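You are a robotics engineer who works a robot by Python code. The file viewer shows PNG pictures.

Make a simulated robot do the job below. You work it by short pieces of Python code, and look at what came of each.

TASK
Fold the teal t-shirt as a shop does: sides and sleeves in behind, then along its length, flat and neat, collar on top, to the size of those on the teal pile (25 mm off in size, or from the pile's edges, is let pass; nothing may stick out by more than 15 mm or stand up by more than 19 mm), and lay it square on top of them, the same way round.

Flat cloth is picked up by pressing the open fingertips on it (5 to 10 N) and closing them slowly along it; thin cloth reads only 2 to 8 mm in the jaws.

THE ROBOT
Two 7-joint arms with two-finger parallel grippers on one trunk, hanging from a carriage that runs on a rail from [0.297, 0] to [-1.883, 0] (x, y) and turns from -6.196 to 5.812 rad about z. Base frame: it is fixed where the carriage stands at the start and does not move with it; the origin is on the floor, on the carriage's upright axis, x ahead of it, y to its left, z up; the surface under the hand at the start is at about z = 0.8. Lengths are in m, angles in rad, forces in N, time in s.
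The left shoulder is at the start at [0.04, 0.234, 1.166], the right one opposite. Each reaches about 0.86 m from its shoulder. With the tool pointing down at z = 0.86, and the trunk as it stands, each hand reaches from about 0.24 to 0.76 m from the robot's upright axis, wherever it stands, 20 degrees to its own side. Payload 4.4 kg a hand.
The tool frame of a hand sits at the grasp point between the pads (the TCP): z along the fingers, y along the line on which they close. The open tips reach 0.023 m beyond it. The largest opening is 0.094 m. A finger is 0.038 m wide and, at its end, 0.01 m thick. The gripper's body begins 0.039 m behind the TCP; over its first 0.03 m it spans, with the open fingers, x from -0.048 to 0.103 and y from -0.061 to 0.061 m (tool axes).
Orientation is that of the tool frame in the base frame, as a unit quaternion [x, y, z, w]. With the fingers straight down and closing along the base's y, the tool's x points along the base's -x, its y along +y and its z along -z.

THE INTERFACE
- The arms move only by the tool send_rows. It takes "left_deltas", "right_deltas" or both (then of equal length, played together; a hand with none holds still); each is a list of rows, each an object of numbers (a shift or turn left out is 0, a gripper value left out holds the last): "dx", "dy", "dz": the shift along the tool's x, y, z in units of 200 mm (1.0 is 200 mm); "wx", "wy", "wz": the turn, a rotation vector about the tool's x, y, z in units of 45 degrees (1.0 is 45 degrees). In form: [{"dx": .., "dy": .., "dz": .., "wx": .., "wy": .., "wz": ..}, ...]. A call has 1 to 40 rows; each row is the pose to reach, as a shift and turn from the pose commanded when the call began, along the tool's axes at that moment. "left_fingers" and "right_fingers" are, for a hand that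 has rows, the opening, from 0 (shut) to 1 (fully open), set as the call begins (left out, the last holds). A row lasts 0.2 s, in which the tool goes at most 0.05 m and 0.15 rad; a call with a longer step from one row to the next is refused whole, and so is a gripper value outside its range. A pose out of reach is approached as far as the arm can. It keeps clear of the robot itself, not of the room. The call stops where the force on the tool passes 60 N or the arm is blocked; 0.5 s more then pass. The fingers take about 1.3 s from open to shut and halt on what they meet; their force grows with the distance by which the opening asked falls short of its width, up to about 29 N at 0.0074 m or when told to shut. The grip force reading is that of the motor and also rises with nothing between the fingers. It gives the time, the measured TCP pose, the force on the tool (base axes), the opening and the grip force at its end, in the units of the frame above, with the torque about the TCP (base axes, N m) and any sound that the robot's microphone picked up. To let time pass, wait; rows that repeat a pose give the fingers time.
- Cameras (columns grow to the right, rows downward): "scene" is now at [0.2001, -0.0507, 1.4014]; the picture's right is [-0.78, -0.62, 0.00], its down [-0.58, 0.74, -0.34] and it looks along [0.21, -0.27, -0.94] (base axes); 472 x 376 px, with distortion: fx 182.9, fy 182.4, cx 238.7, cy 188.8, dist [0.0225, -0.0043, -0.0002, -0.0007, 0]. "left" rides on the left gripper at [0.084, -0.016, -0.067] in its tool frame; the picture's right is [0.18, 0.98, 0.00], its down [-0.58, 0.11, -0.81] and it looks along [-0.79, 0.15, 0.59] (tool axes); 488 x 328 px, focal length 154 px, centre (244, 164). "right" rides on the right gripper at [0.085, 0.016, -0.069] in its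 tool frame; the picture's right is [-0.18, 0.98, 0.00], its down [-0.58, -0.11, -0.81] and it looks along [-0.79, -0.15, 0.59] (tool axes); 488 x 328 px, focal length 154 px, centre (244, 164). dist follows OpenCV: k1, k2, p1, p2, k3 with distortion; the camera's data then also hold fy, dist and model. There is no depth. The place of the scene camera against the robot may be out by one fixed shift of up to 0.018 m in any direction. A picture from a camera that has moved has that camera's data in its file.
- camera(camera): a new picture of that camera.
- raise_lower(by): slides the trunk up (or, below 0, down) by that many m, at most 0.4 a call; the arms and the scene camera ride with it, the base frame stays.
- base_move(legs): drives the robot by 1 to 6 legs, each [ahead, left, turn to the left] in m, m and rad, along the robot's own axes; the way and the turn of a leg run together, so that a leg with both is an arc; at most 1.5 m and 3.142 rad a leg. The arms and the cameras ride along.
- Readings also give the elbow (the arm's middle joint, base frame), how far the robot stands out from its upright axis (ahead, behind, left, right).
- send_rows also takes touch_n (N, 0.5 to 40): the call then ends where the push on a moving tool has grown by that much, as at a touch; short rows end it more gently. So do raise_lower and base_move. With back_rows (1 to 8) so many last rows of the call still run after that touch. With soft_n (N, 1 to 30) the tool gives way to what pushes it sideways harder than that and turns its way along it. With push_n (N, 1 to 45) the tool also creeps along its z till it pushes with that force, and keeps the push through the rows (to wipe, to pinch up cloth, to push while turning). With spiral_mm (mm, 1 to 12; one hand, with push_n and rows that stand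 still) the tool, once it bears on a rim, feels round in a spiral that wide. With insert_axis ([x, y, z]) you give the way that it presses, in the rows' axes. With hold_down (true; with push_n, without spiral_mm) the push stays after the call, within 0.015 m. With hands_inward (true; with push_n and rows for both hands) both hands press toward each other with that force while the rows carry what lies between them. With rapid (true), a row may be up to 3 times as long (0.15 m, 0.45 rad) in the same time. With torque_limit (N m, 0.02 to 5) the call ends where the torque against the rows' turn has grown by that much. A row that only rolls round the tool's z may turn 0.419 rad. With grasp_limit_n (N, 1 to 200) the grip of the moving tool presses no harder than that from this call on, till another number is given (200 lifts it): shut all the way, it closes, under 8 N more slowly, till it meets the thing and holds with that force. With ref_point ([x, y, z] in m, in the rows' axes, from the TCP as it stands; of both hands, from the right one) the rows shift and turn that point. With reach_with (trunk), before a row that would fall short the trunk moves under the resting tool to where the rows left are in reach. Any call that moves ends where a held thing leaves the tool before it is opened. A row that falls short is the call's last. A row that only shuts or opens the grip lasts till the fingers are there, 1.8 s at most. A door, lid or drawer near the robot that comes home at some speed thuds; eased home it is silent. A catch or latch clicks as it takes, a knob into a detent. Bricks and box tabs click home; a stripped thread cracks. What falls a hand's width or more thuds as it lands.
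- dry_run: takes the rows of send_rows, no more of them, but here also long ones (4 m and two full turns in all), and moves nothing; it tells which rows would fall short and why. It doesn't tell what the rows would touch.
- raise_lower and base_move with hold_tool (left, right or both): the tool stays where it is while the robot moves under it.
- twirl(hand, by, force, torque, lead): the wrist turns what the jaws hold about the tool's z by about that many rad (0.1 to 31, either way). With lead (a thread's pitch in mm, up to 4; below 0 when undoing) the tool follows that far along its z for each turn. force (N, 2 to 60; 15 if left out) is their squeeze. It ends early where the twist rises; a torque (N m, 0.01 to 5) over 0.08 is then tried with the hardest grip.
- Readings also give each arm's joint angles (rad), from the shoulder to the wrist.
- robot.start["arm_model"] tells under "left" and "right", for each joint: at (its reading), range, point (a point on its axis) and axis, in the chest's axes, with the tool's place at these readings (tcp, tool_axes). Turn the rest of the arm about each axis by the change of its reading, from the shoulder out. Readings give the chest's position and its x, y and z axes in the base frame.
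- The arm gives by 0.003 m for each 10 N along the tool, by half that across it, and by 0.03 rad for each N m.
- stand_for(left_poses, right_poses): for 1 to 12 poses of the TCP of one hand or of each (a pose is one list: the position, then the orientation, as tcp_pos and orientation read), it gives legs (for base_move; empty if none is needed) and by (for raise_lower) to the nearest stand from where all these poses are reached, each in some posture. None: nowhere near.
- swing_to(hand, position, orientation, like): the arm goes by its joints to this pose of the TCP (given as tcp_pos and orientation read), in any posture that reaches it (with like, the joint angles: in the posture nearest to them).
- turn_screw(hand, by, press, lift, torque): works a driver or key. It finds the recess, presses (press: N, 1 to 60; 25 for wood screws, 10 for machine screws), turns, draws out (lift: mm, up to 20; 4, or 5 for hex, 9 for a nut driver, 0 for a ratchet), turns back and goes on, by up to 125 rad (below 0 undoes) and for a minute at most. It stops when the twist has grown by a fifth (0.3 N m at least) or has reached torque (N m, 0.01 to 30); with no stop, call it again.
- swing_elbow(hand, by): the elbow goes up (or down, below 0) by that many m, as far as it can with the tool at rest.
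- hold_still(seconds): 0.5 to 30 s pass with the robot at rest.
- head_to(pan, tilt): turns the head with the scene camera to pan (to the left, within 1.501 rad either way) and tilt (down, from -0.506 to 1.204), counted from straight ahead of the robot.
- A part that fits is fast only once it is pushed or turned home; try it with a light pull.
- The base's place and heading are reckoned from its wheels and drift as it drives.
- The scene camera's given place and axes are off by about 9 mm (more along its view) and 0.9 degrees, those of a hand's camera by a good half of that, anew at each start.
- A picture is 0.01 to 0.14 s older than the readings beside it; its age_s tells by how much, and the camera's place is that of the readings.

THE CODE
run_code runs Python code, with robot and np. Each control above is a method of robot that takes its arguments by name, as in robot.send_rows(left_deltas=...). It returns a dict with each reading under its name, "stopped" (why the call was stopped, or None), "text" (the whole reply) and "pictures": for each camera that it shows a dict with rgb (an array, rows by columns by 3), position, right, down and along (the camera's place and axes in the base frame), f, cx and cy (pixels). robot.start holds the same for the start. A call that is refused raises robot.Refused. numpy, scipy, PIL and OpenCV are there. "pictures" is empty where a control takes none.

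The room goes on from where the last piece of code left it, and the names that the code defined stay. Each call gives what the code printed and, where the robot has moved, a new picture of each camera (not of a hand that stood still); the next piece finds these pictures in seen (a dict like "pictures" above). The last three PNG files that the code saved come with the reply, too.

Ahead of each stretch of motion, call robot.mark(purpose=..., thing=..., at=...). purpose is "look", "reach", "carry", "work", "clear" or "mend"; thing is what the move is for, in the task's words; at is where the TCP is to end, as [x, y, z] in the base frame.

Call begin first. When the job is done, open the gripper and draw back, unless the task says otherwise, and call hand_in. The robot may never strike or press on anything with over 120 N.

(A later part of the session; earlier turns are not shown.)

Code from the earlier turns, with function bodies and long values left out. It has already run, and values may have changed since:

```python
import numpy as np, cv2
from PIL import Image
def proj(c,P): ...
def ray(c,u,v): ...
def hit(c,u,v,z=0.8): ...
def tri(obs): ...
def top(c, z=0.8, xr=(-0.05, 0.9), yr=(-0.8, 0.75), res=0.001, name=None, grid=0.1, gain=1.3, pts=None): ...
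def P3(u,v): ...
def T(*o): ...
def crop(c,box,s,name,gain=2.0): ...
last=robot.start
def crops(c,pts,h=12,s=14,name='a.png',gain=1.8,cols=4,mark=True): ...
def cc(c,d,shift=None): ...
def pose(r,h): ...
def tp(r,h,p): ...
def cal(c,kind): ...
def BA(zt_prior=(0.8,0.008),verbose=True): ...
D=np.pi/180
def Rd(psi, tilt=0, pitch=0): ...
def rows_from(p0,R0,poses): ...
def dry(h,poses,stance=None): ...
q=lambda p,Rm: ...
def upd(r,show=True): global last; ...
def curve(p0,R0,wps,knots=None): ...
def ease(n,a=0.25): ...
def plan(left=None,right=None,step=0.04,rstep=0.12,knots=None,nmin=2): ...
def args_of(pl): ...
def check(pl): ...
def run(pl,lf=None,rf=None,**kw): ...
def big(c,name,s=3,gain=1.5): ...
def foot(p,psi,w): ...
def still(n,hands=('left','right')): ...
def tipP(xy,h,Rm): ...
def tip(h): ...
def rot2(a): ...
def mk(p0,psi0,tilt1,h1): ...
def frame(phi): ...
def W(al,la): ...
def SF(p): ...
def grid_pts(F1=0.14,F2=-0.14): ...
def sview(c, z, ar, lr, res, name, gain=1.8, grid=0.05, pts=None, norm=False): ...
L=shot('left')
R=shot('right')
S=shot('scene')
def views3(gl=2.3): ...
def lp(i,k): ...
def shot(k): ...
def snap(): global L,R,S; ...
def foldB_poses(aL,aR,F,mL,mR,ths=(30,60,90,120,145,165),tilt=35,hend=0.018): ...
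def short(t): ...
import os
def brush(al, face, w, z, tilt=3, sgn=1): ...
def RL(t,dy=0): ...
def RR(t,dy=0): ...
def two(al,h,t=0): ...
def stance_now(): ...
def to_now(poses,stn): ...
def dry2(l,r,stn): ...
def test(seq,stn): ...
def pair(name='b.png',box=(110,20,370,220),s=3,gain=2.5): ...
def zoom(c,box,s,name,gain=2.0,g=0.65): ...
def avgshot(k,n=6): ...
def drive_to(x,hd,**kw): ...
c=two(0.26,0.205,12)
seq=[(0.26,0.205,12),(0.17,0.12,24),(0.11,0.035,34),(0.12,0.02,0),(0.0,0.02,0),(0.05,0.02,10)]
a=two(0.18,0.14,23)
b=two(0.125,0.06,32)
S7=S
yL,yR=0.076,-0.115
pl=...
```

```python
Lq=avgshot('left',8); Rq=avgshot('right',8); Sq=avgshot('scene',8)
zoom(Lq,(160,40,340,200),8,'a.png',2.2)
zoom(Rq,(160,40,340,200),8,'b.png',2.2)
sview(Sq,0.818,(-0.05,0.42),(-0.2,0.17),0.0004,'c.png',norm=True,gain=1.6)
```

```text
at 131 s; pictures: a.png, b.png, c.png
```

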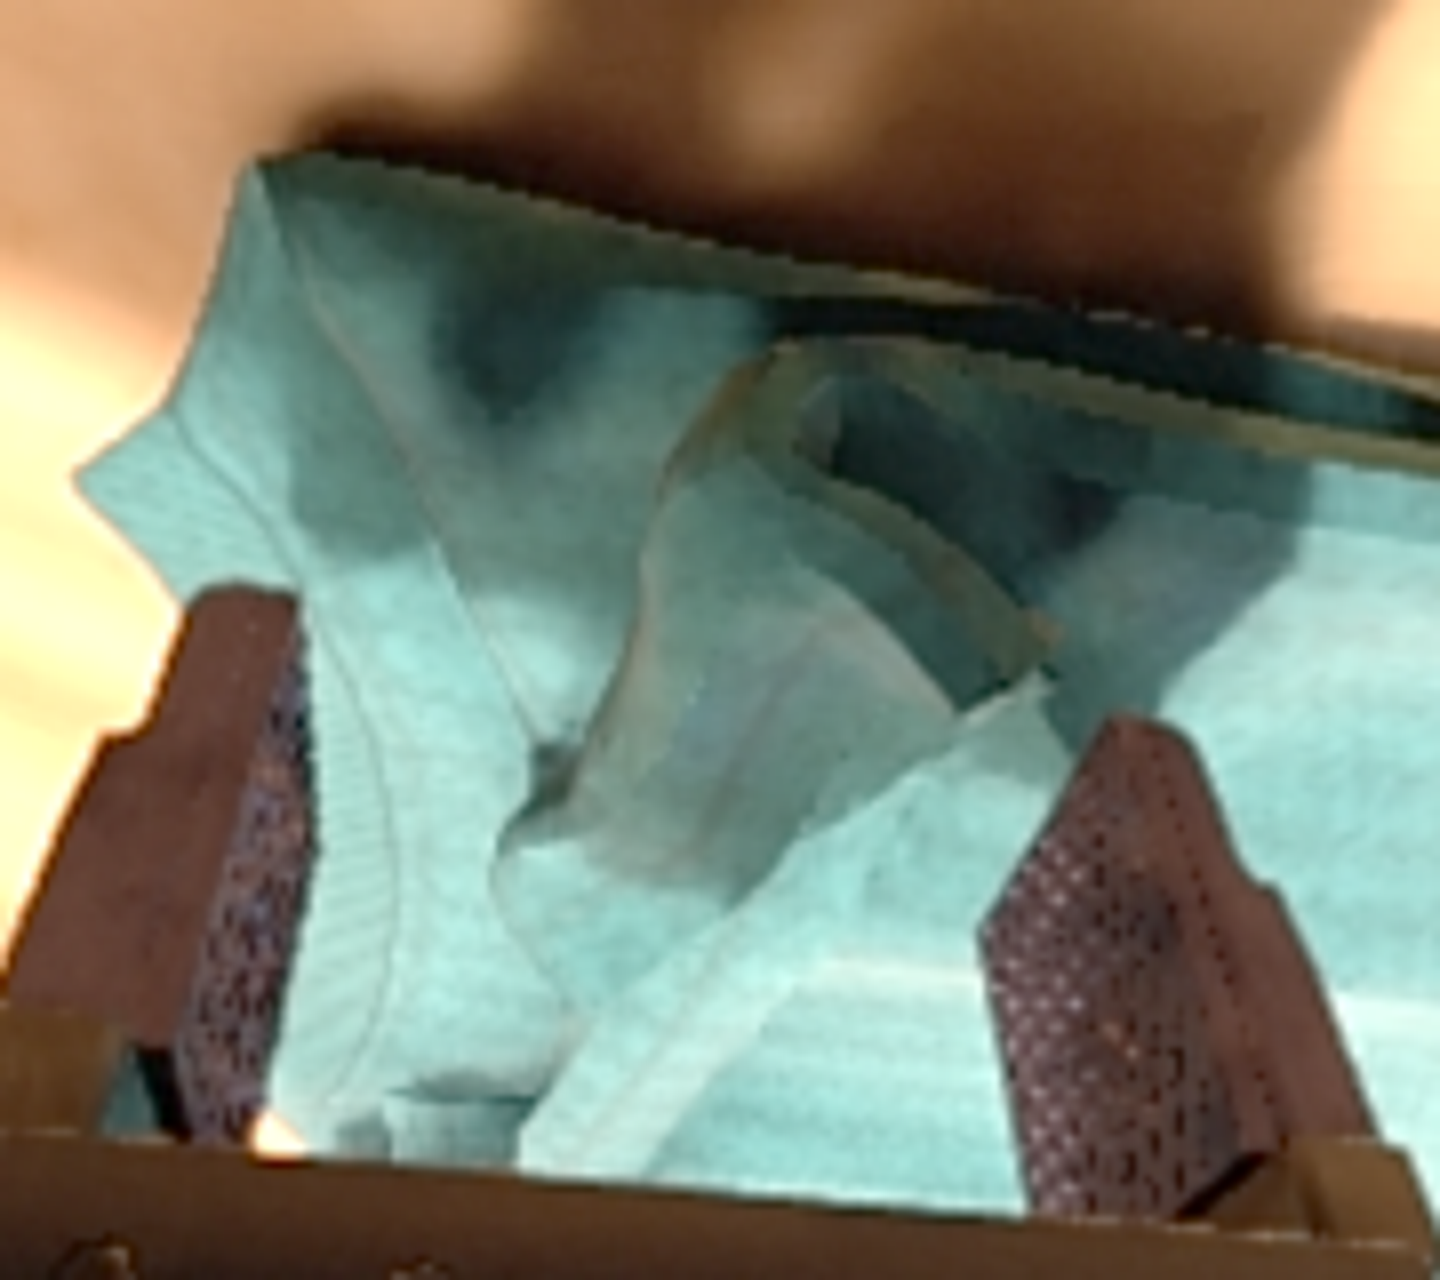

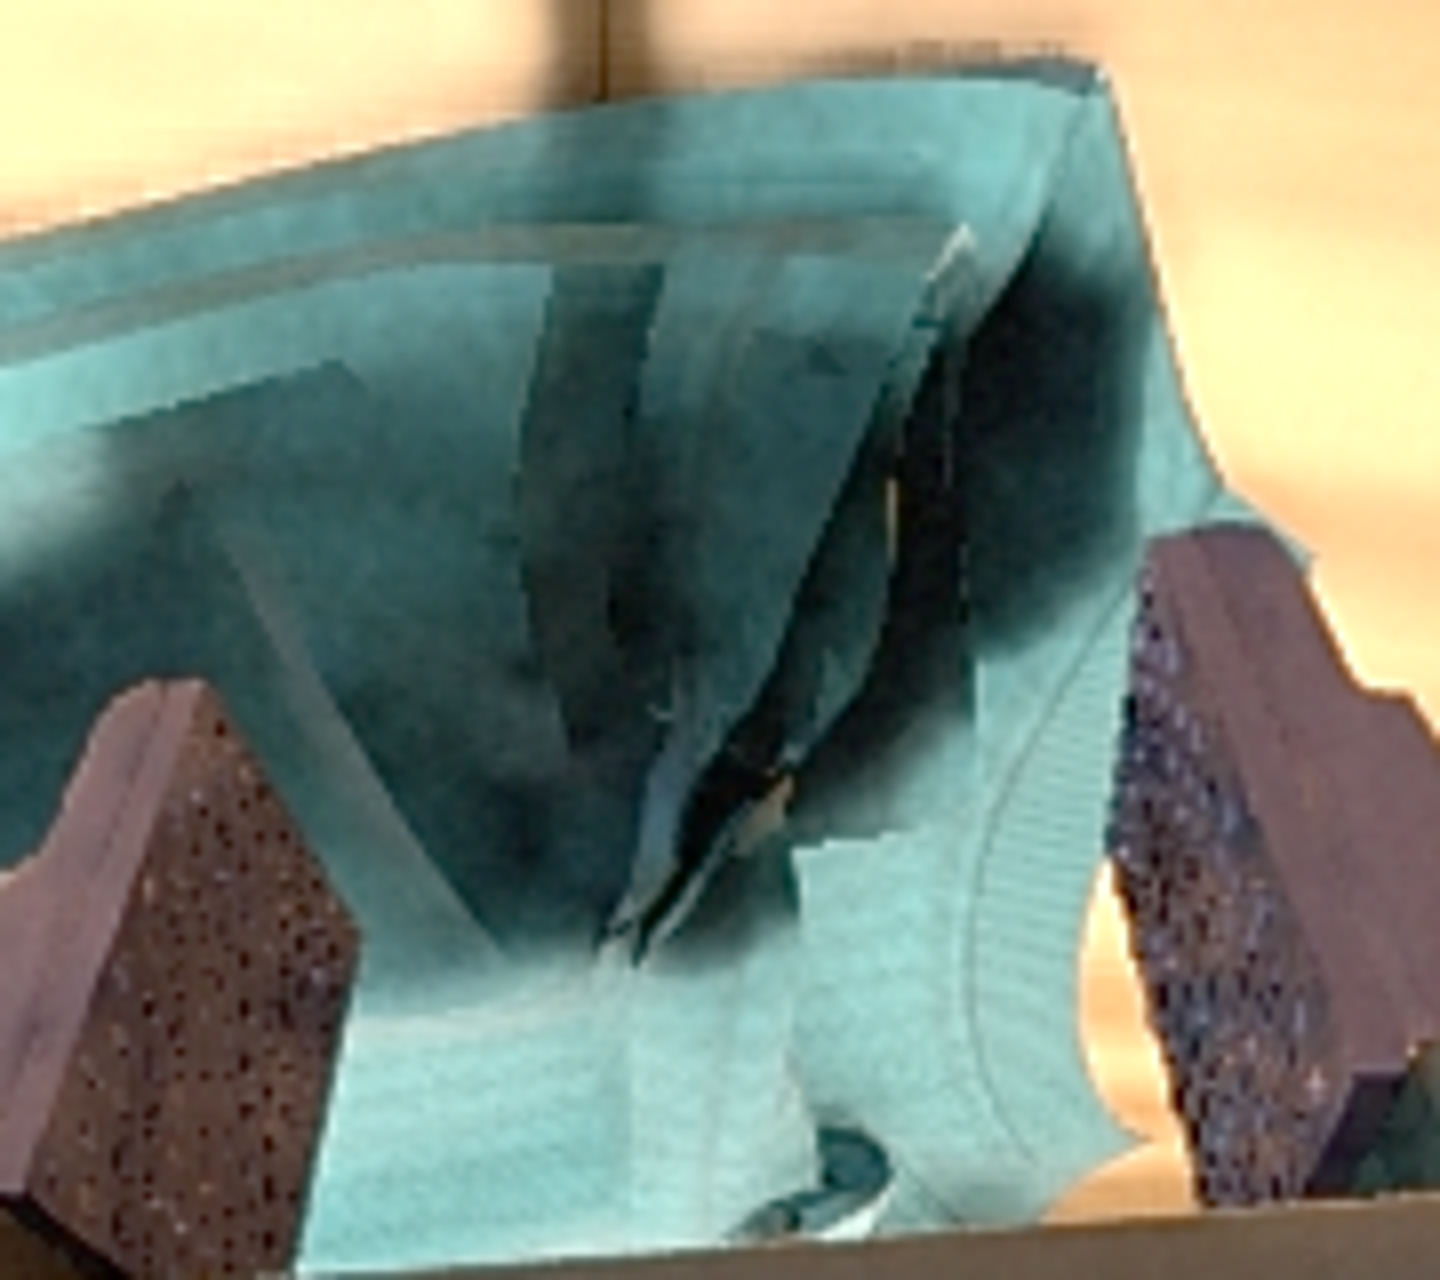

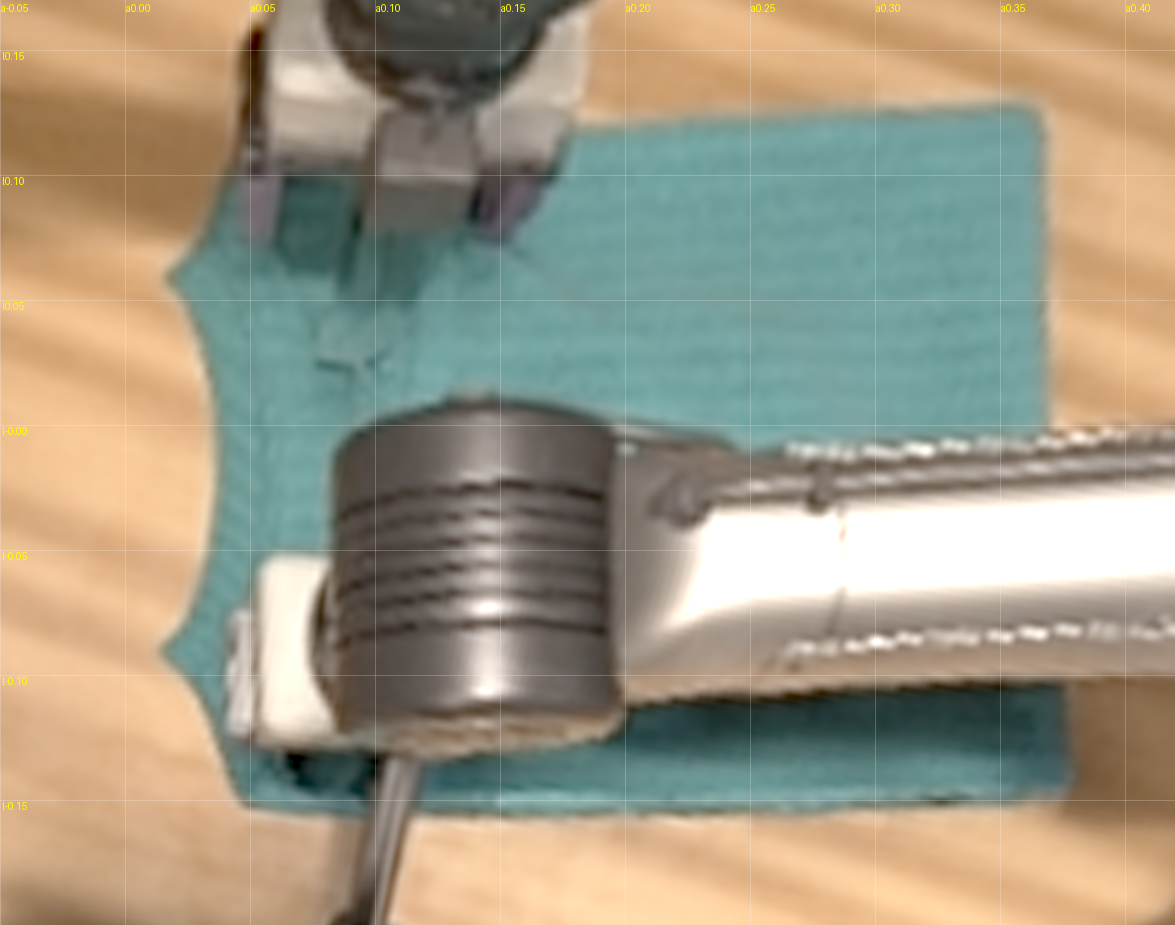

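```python
ZT=0.800
def brushA(h,face,la,z,w,tilt=-3):
    # rear (+a) finger's pad edge at along=face, height z; brushing toward the collar
    Rm=RL(tilt) if h=='left' else RR(tilt); sy=1 if h=='left' else -1
    p=np.array([*W(face,la),z]); return (p-Rm@np.array([0,sy*w/2,0.023]),Rm)
wL,wR=last['left_grip_width'],last['right_grip_width']
left=[brushA('left',0.146,0.074,0.838,wL),brushA('left',0.143,0.074,0.827,wL),brushA('left',0.095,0.072,0.8245,wL),brushA('left',0.04,0.07,0.820,wL),brushA('left',0.05,0.07,0.86,wL)]
right=[brushA('right',0.134,-0.078,0.838,wR),brushA('right',0.128,-0.074,0.8255,wR),brushA('right',0.09,-0.074,0.8205,wR),brushA('right',0.045,-0.076,0.818,wR),brushA('right',0.05,-0.09,0.86,wR)]
pl=plan(left=left,right=right,step=0.012,knots=[0,0.16,0.27,0.52,0.8,1])
robot.mark(purpose="work", thing="teal t-shirt, brush hem flat", at=list(map(float,pl['left'][-1][0])))
if check(pl): run(pl)
Lq=avgshot('left',5); Rq=avgshot('right',5); Sq=avgshot('scene',5)
zoom(Lq,(200,30,440,200),6,'a.png',2.2)
zoom(Rq,(50,30,290,200),6,'b.png',2.2)
sview(Sq,0.818,(-0.05,0.42),(-0.2,0.17),0.0004,'c.png',norm=True,gain=1.6)
```

```text
29 rows: every row is in reach
t 136.6 stopped: None
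  left [0.4573 0.116  0.8849] psi -72.7 z [-0.02  0.05 -1.  ] F [-0.5, 0.1, -1.3] w 0.0798 g 0.1 elb [0.338, 0.411, 1.064]
  right [0.305  0.0686 0.8841] psi 107.4 z [-0.02  0.05 -1.  ] F [0.5, -1.5, -1.8] w 0.0798 g 0.0 elb [0.39, -0.251, 1.105]
   ["left joints allow a turn about the tool's z of: [1.396, -4.712]", "right joints allow a turn about the tool's z of: [1.571, -4.712]"]
at 137 s; pictures: scene, right, left, a.png, b.png, c.png
```

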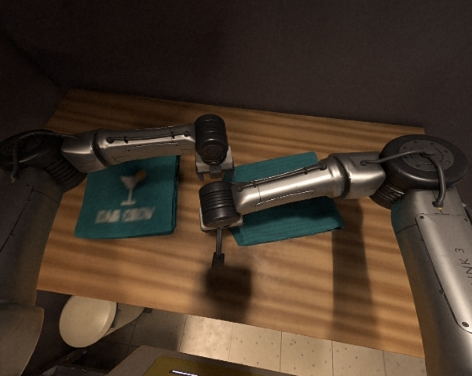

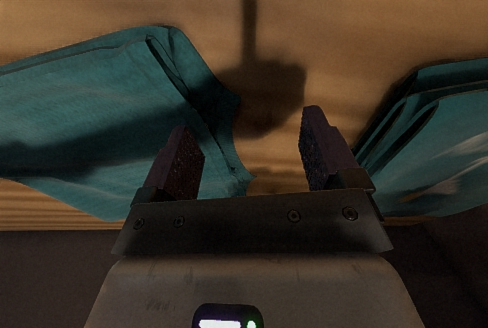

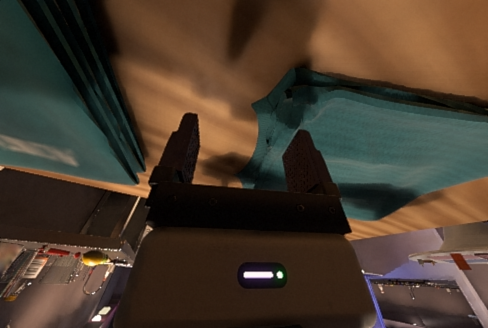

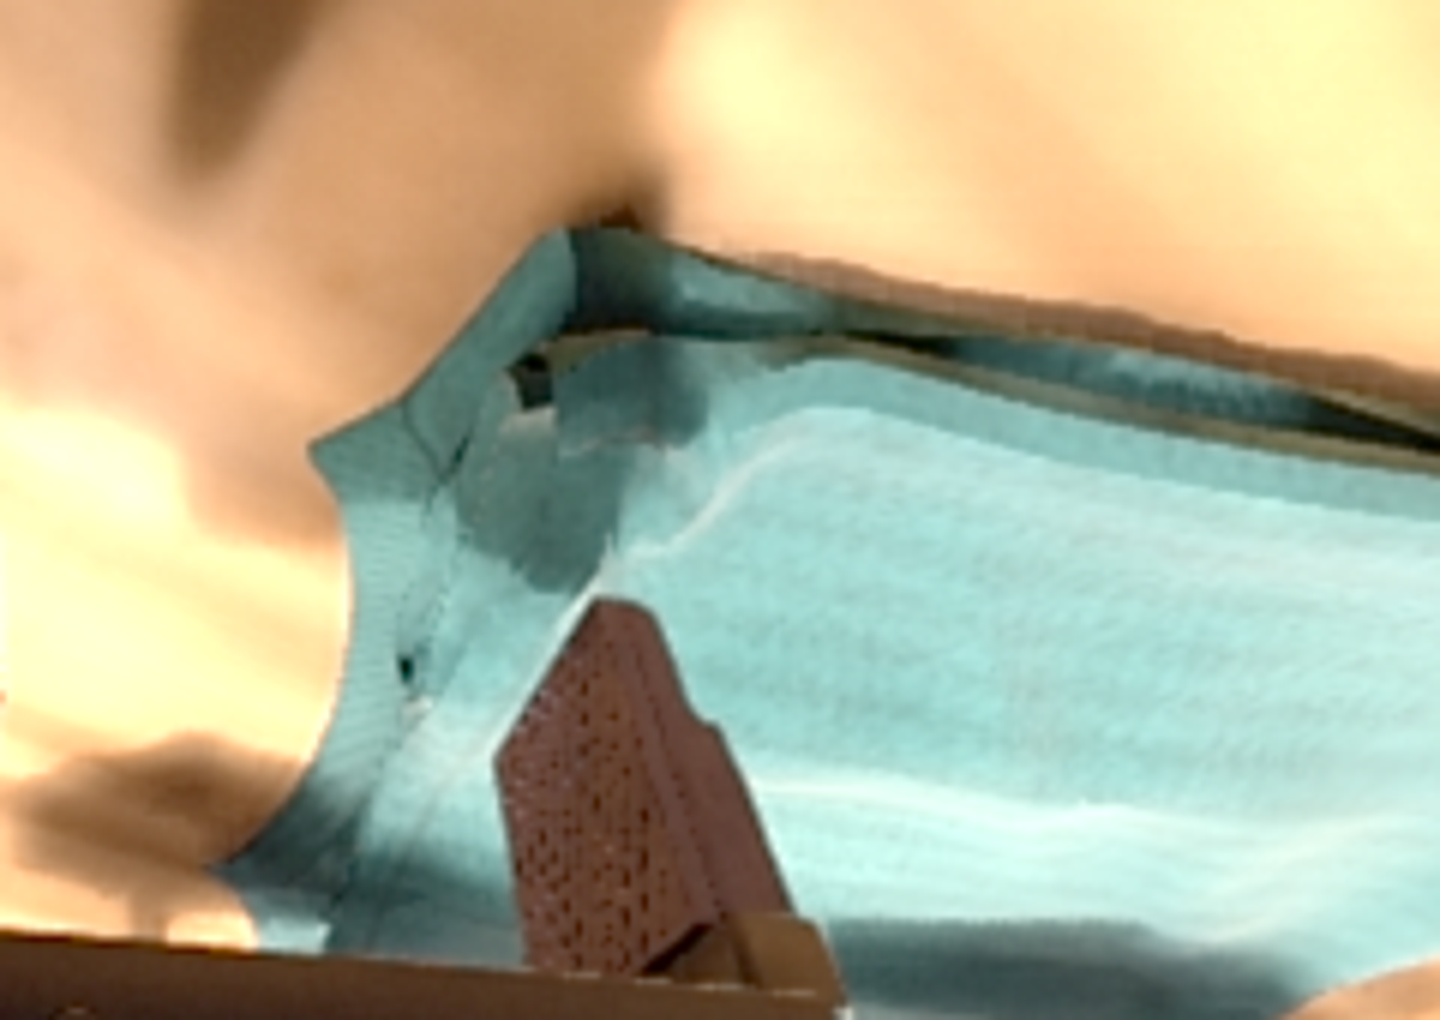

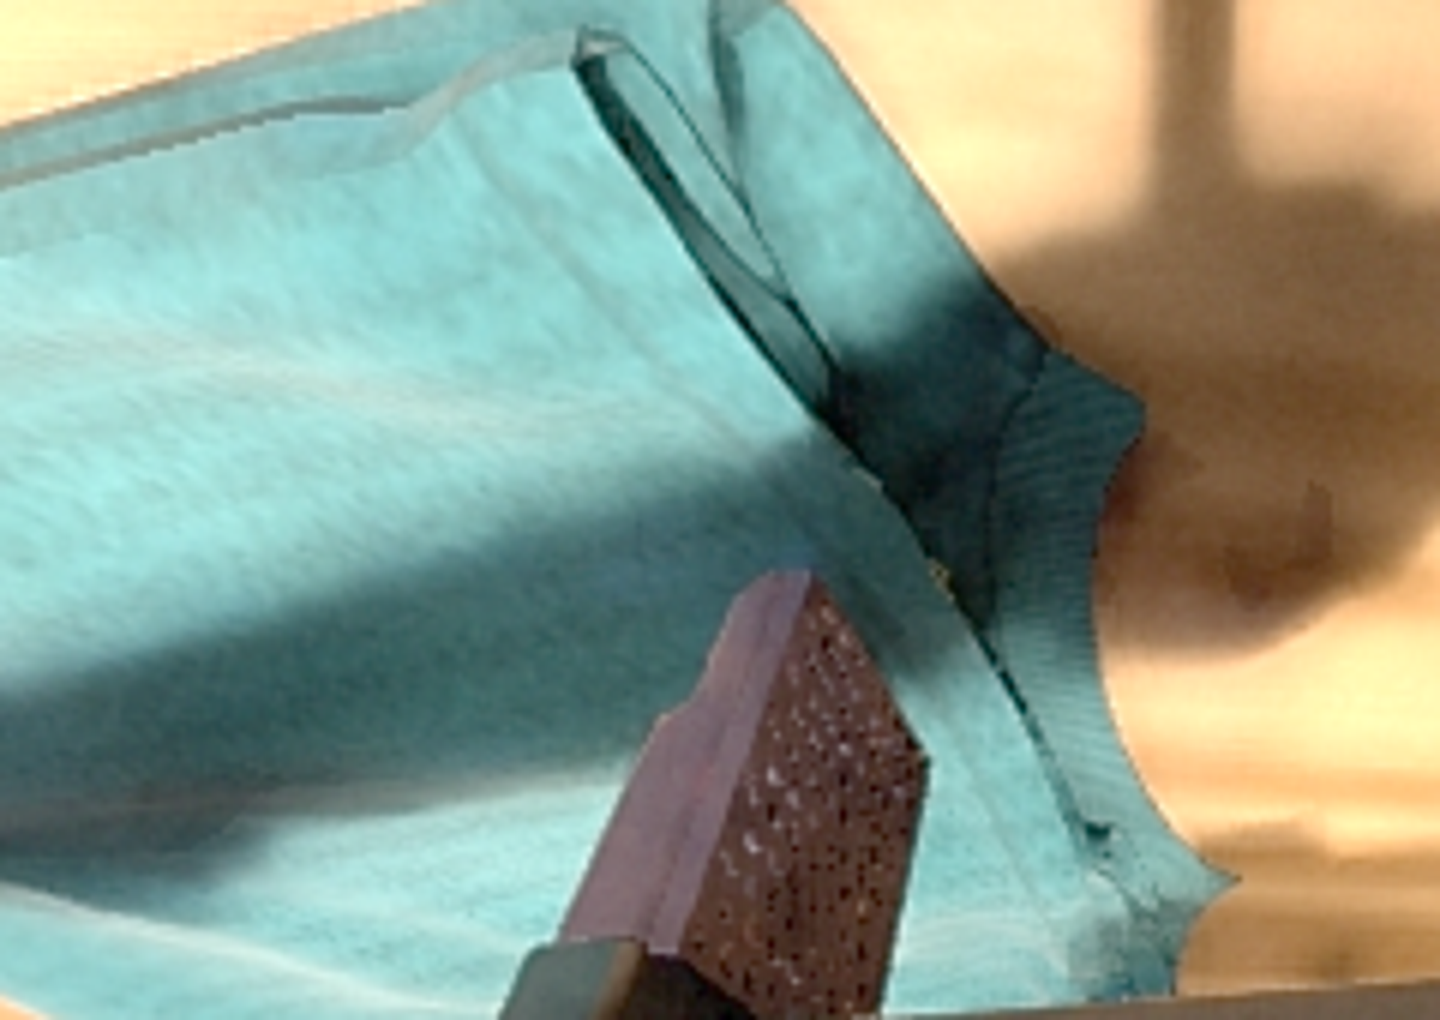

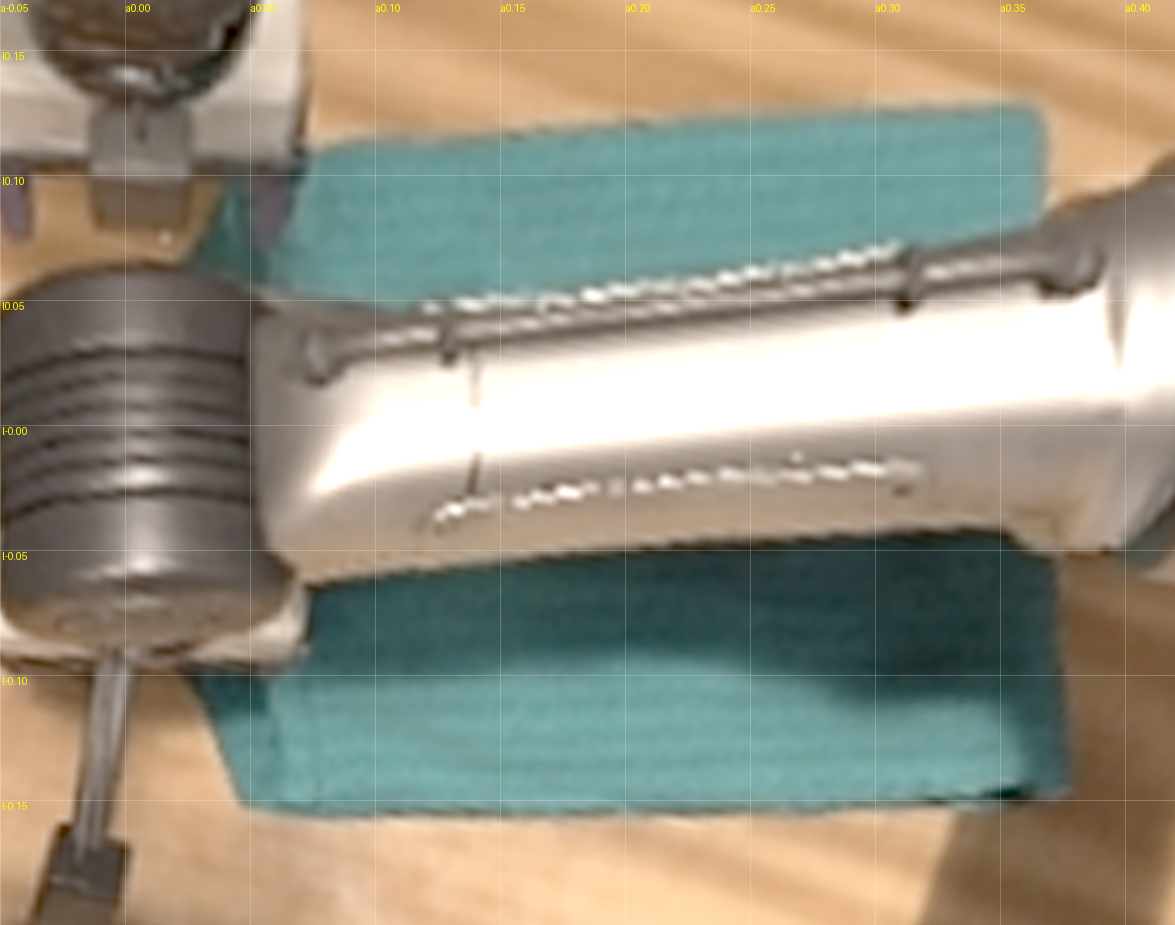

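```python
sview(Lq,0.812,(-0.03,0.17),(-0.03,0.15),0.0002,'a.png',norm=True,gain=1.8,grid=0.02)
sview(Rq,0.812,(-0.03,0.17),(-0.18,0.0),0.0002,'b.png',norm=True,gain=1.8,grid=0.02)
o=Image.new('RGB',(1840,917))
for i,c in enumerate((S7,Sq)):
    top(c,0.845,xr=(0.15,0.7),yr=(0.15,0.7),res=0.0006,name='t.png',gain=2.0,grid=0.05); o.paste(Image.open('t.png'),(920*i,0))
os.remove('t.png'); o.save('c.png')
```

```text
at 137 s; pictures: a.png, b.png, c.png
```

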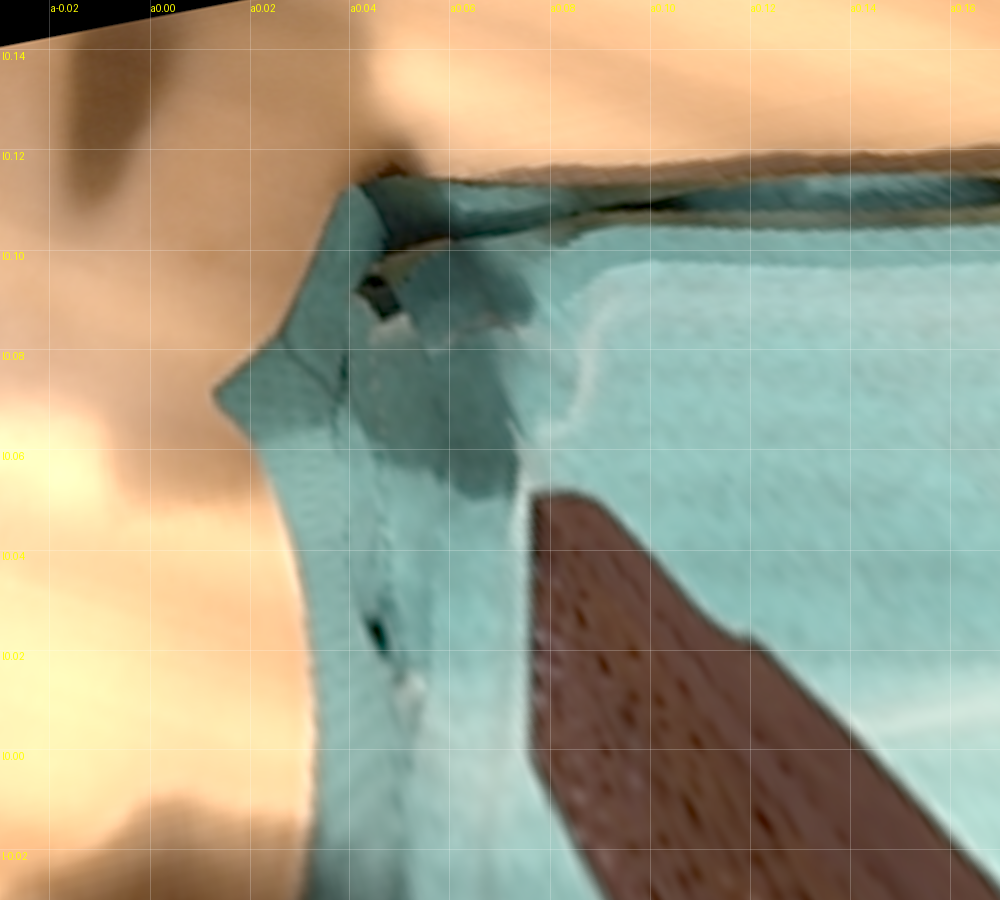

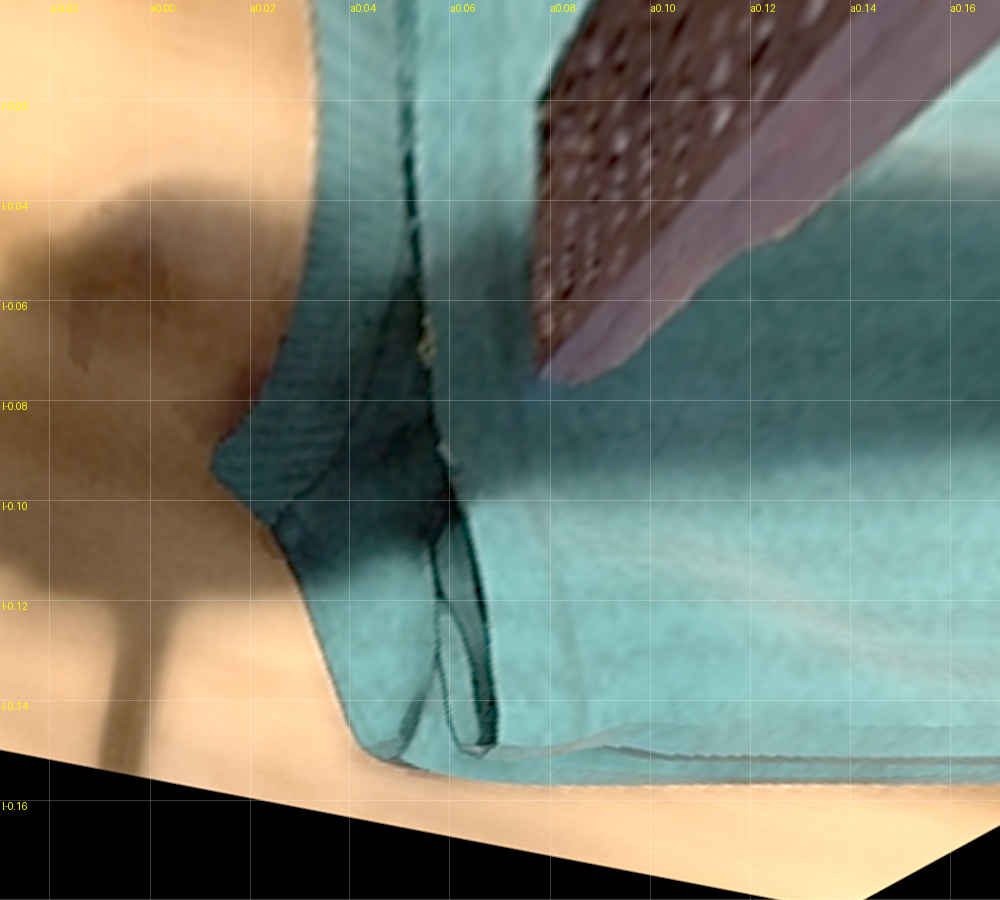

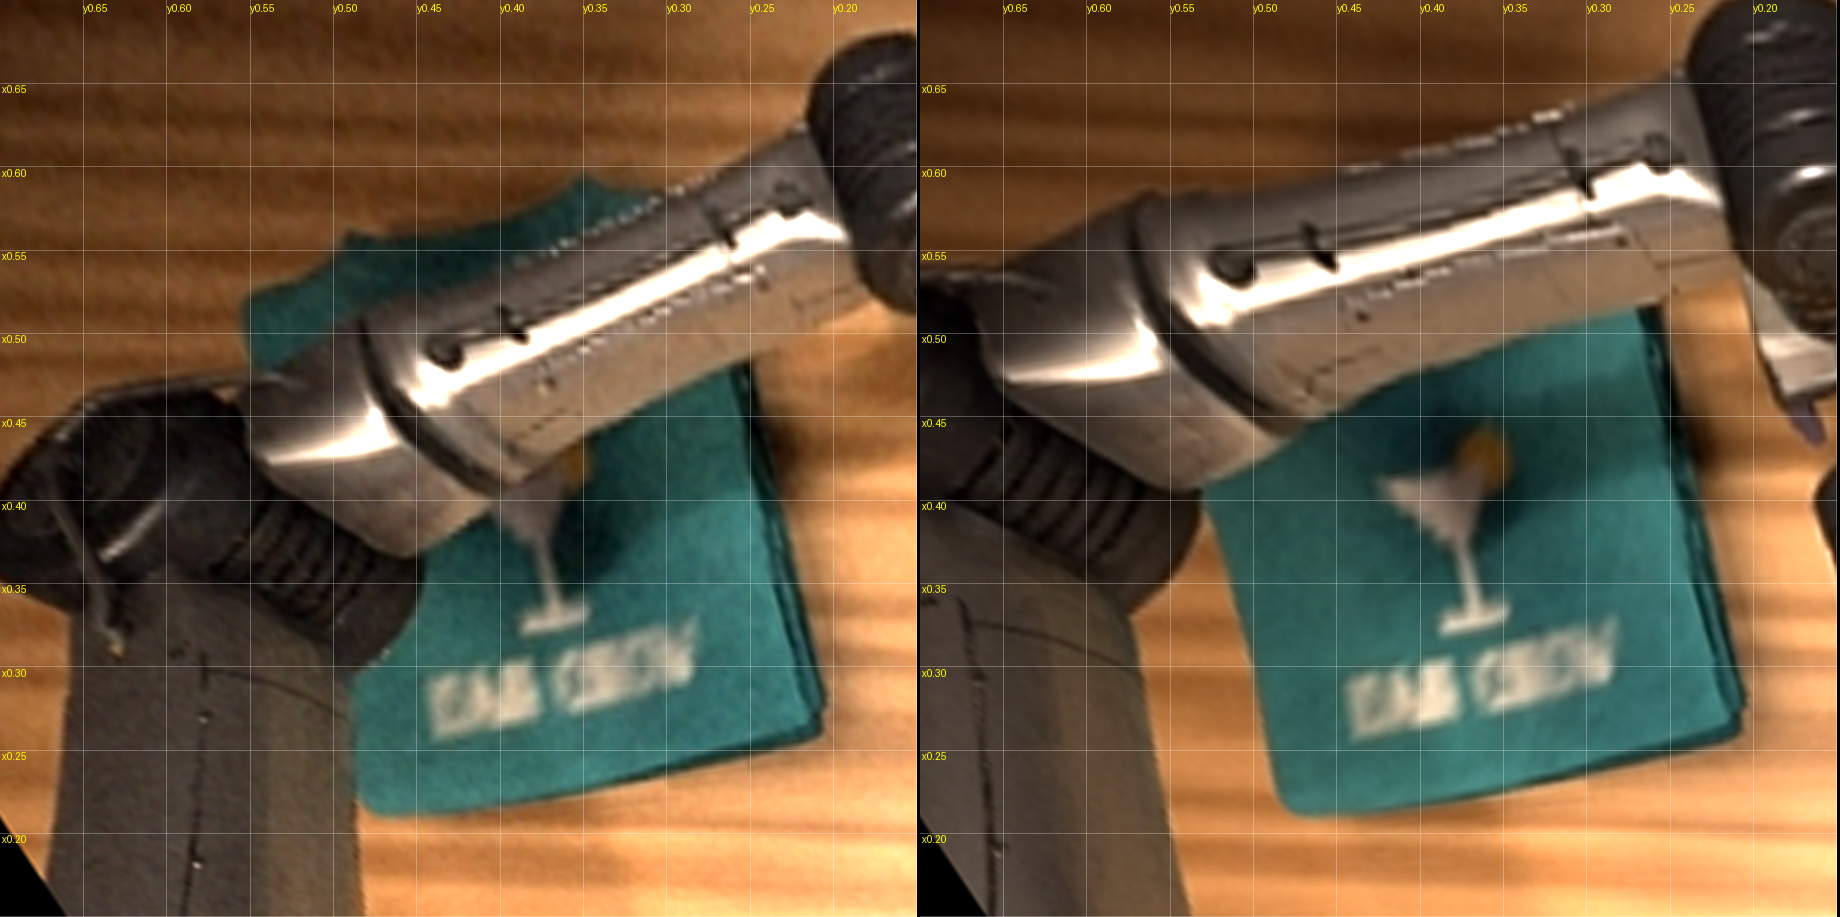

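```python
yL,yR=0.084,-0.121
w=0.078; ac=0.094-w/2
hi=two(ac,0.04,7); lo=two(ac,0.024,7)
pl=plan(left=[hi[0],lo[0]],right=[hi[1],lo[1]],step=0.015,knots=[0,0.75,1])
robot.mark(purpose="reach", thing="folded teal t-shirt, shoulders", at=list(map(float,two(ac,0.005,7)[0][0])))
if check(pl):
    run(pl,lf=w,rf=w)
    upd(robot.send_rows(**still(10),push_n=8))
for h in('left','right'):
    print(h,[ (np.round(SF(p),4),round(p[2],4)) for p in (tp(last,h,[0,s*last[h+'_grip_width']/2,0.023]) for s in(-1,1))],last[h+'_torque'])
L=avgshot('left',3); R=avgshot('right',3); pair(box=(130,30,360,210),s=4,gain=3)
```

```text
9 rows: every row is in reach
t 138.8 stopped: None
  left [0.4831 0.081  0.8463] psi -72.7 z [ 0.04 -0.12 -0.99] F [-0.7, 1.0, -0.1] w 0.0798 g 0.1 elb [0.335, 0.394, 1.034]
  right [0.2868 0.0198 0.8469] psi 107.4 z [ 0.03 -0.12 -0.99] F [0.2, -0.5, 1.1] w 0.077 g 0.0 elb [0.388, -0.258, 1.094]
   ["left joints allow a turn about the tool's z of: [1.396, -5.061]", "right joints allow a turn about the tool's z of: [1.571, -4.712]"]
t 140.9 stopped: None
  left [0.4843 0.0791 0.83  ] psi -72.7 z [ 0.04 -0.12 -0.99] F [-1.2, 2.1, 6.5] w 0.077 g 0.0 elb [0.334, 0.39, 1.026]
  right [0.2872 0.0178 0.8283] psi 107.4 z [ 0.03 -0.11 -0.99] F [-2.5, -4.5, 11.9] w 0.0765 g 0.0 elb [0.385, -0.26, 1.082]
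   ["left joints allow a turn about the tool's z of: [1.396, -5.236]", "right joints allow a turn about the tool's z of: [1.571, -4.887]"]
left [(array([0.0194, 0.085 ]), np.float64(0.8024)), (array([0.0958, 0.0848]), np.float64(0.8119))] [-0.24, 0.11, 0.02]
right [(array([ 0.095 , -0.1216]), np.float64(0.8099)), (array([ 0.019 , -0.1216]), np.float64(0.801))] [0.49, -0.23, -0.01]
at 141 s; pictures: scene, right, left, b.png
```

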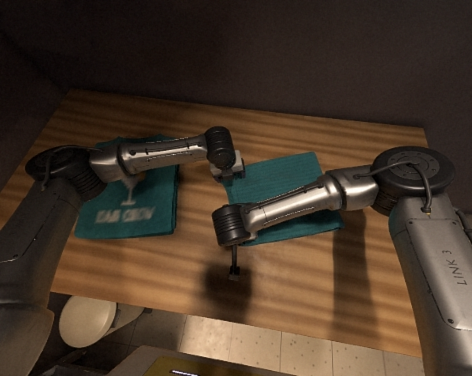

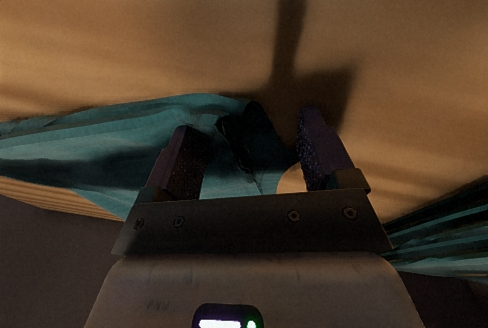

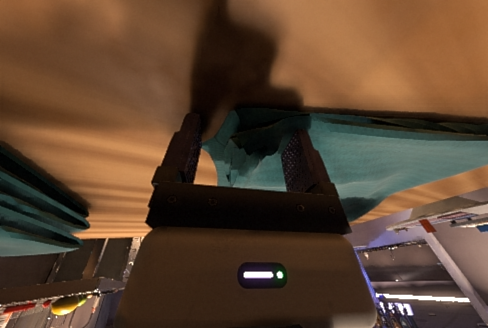

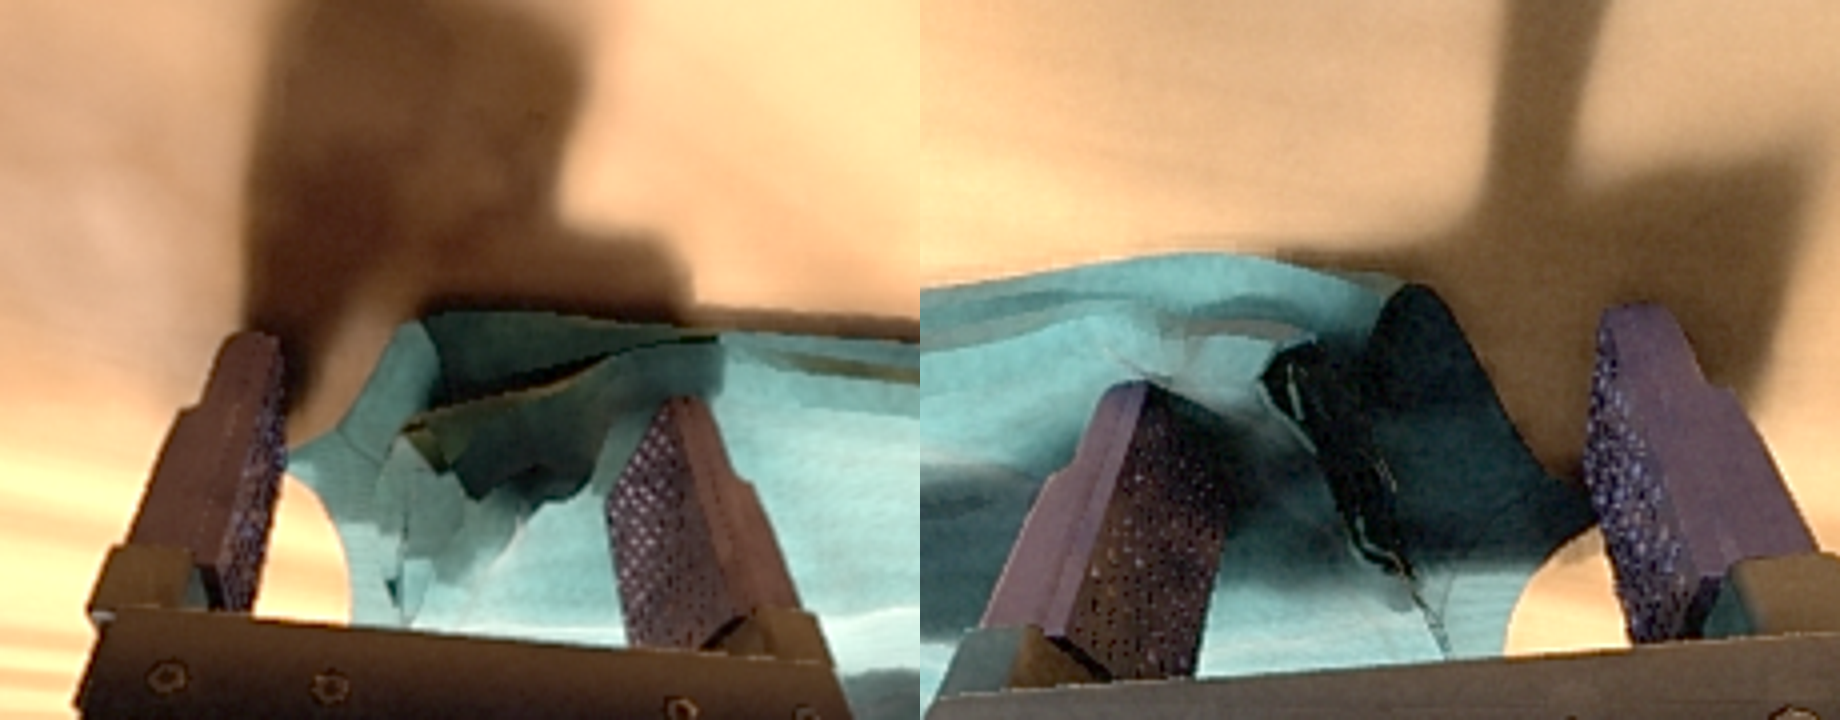

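```python
n=22; pl={}
for h,dz,cap,Rf in (('left',0.0118,16,RL),('right',0.009,13,RR)):
    t0=tip(h); ps_=[]
    for i in range(n):
        wi=0.077-0.0023*(i+1); t=min(cap,np.arcsin(dz/(wi+0.006))/D)
        Rm=Rf(t); ps_.append((t0-0.023*Rm[:,2]-[0,0,0.001 if h=='left' else 0],Rm))
    pl[h]=ps_
robot.mark(purpose="reach", thing="folded teal t-shirt, pinch shoulders", at=list(map(float,pl['left'][-1][0])))
run(pl,lf=0,rf=0,push_n=8,grasp_limit_n=7.5)
for h in('left','right'):
    print(h,[ (np.round(SF(p),4),round(p[2],4)) for p in (tp(last,h,[0,s*last[h+'_grip_width']/2,0.023]) for s in(-1,1))],last[h+'_torque'])
L=avgshot('left',4); R=avgshot('right',4); S=shot('scene'); pair(box=(160,40,340,200),s=5,gain=3.5)
sview(S,0.818,(-0.05,0.42),(-0.2,0.17),0.0005,'c.png',norm=True,gain=1.6)
```

```text
t 145.8 stopped: None
  left [0.4841 0.0823 0.8287] psi -72.6 z [ 0.08 -0.27 -0.96] F [-0.8, -0.5, 6.5] w 0.0227 g 4.9 elb [0.316, 0.412, 1.015]
  right [0.2881 0.0199 0.8276] psi 107.2 z [ 0.07 -0.22 -0.97] F [1.3, -0.3, 9.7] w 0.0246 g 4.4 elb [0.387, -0.235, 1.086]
   ["left joints allow a turn about the tool's z of: [1.396, -5.585]", "right joints allow a turn about the tool's z of: [1.571, -4.712]"]
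left [(array([0.0471, 0.0855]), np.float64(0.8035)), (array([0.0689, 0.0855]), np.float64(0.8098))] [-0.3, -0.13, -0.06]
right [(array([ 0.0699, -0.1201]), np.float64(0.8081)), (array([ 0.046, -0.12 ]), np.float64(0.8024))] [-0.11, -0.09, -0.13]
at 146 s; pictures: scene, right, left, b.png, c.png
```

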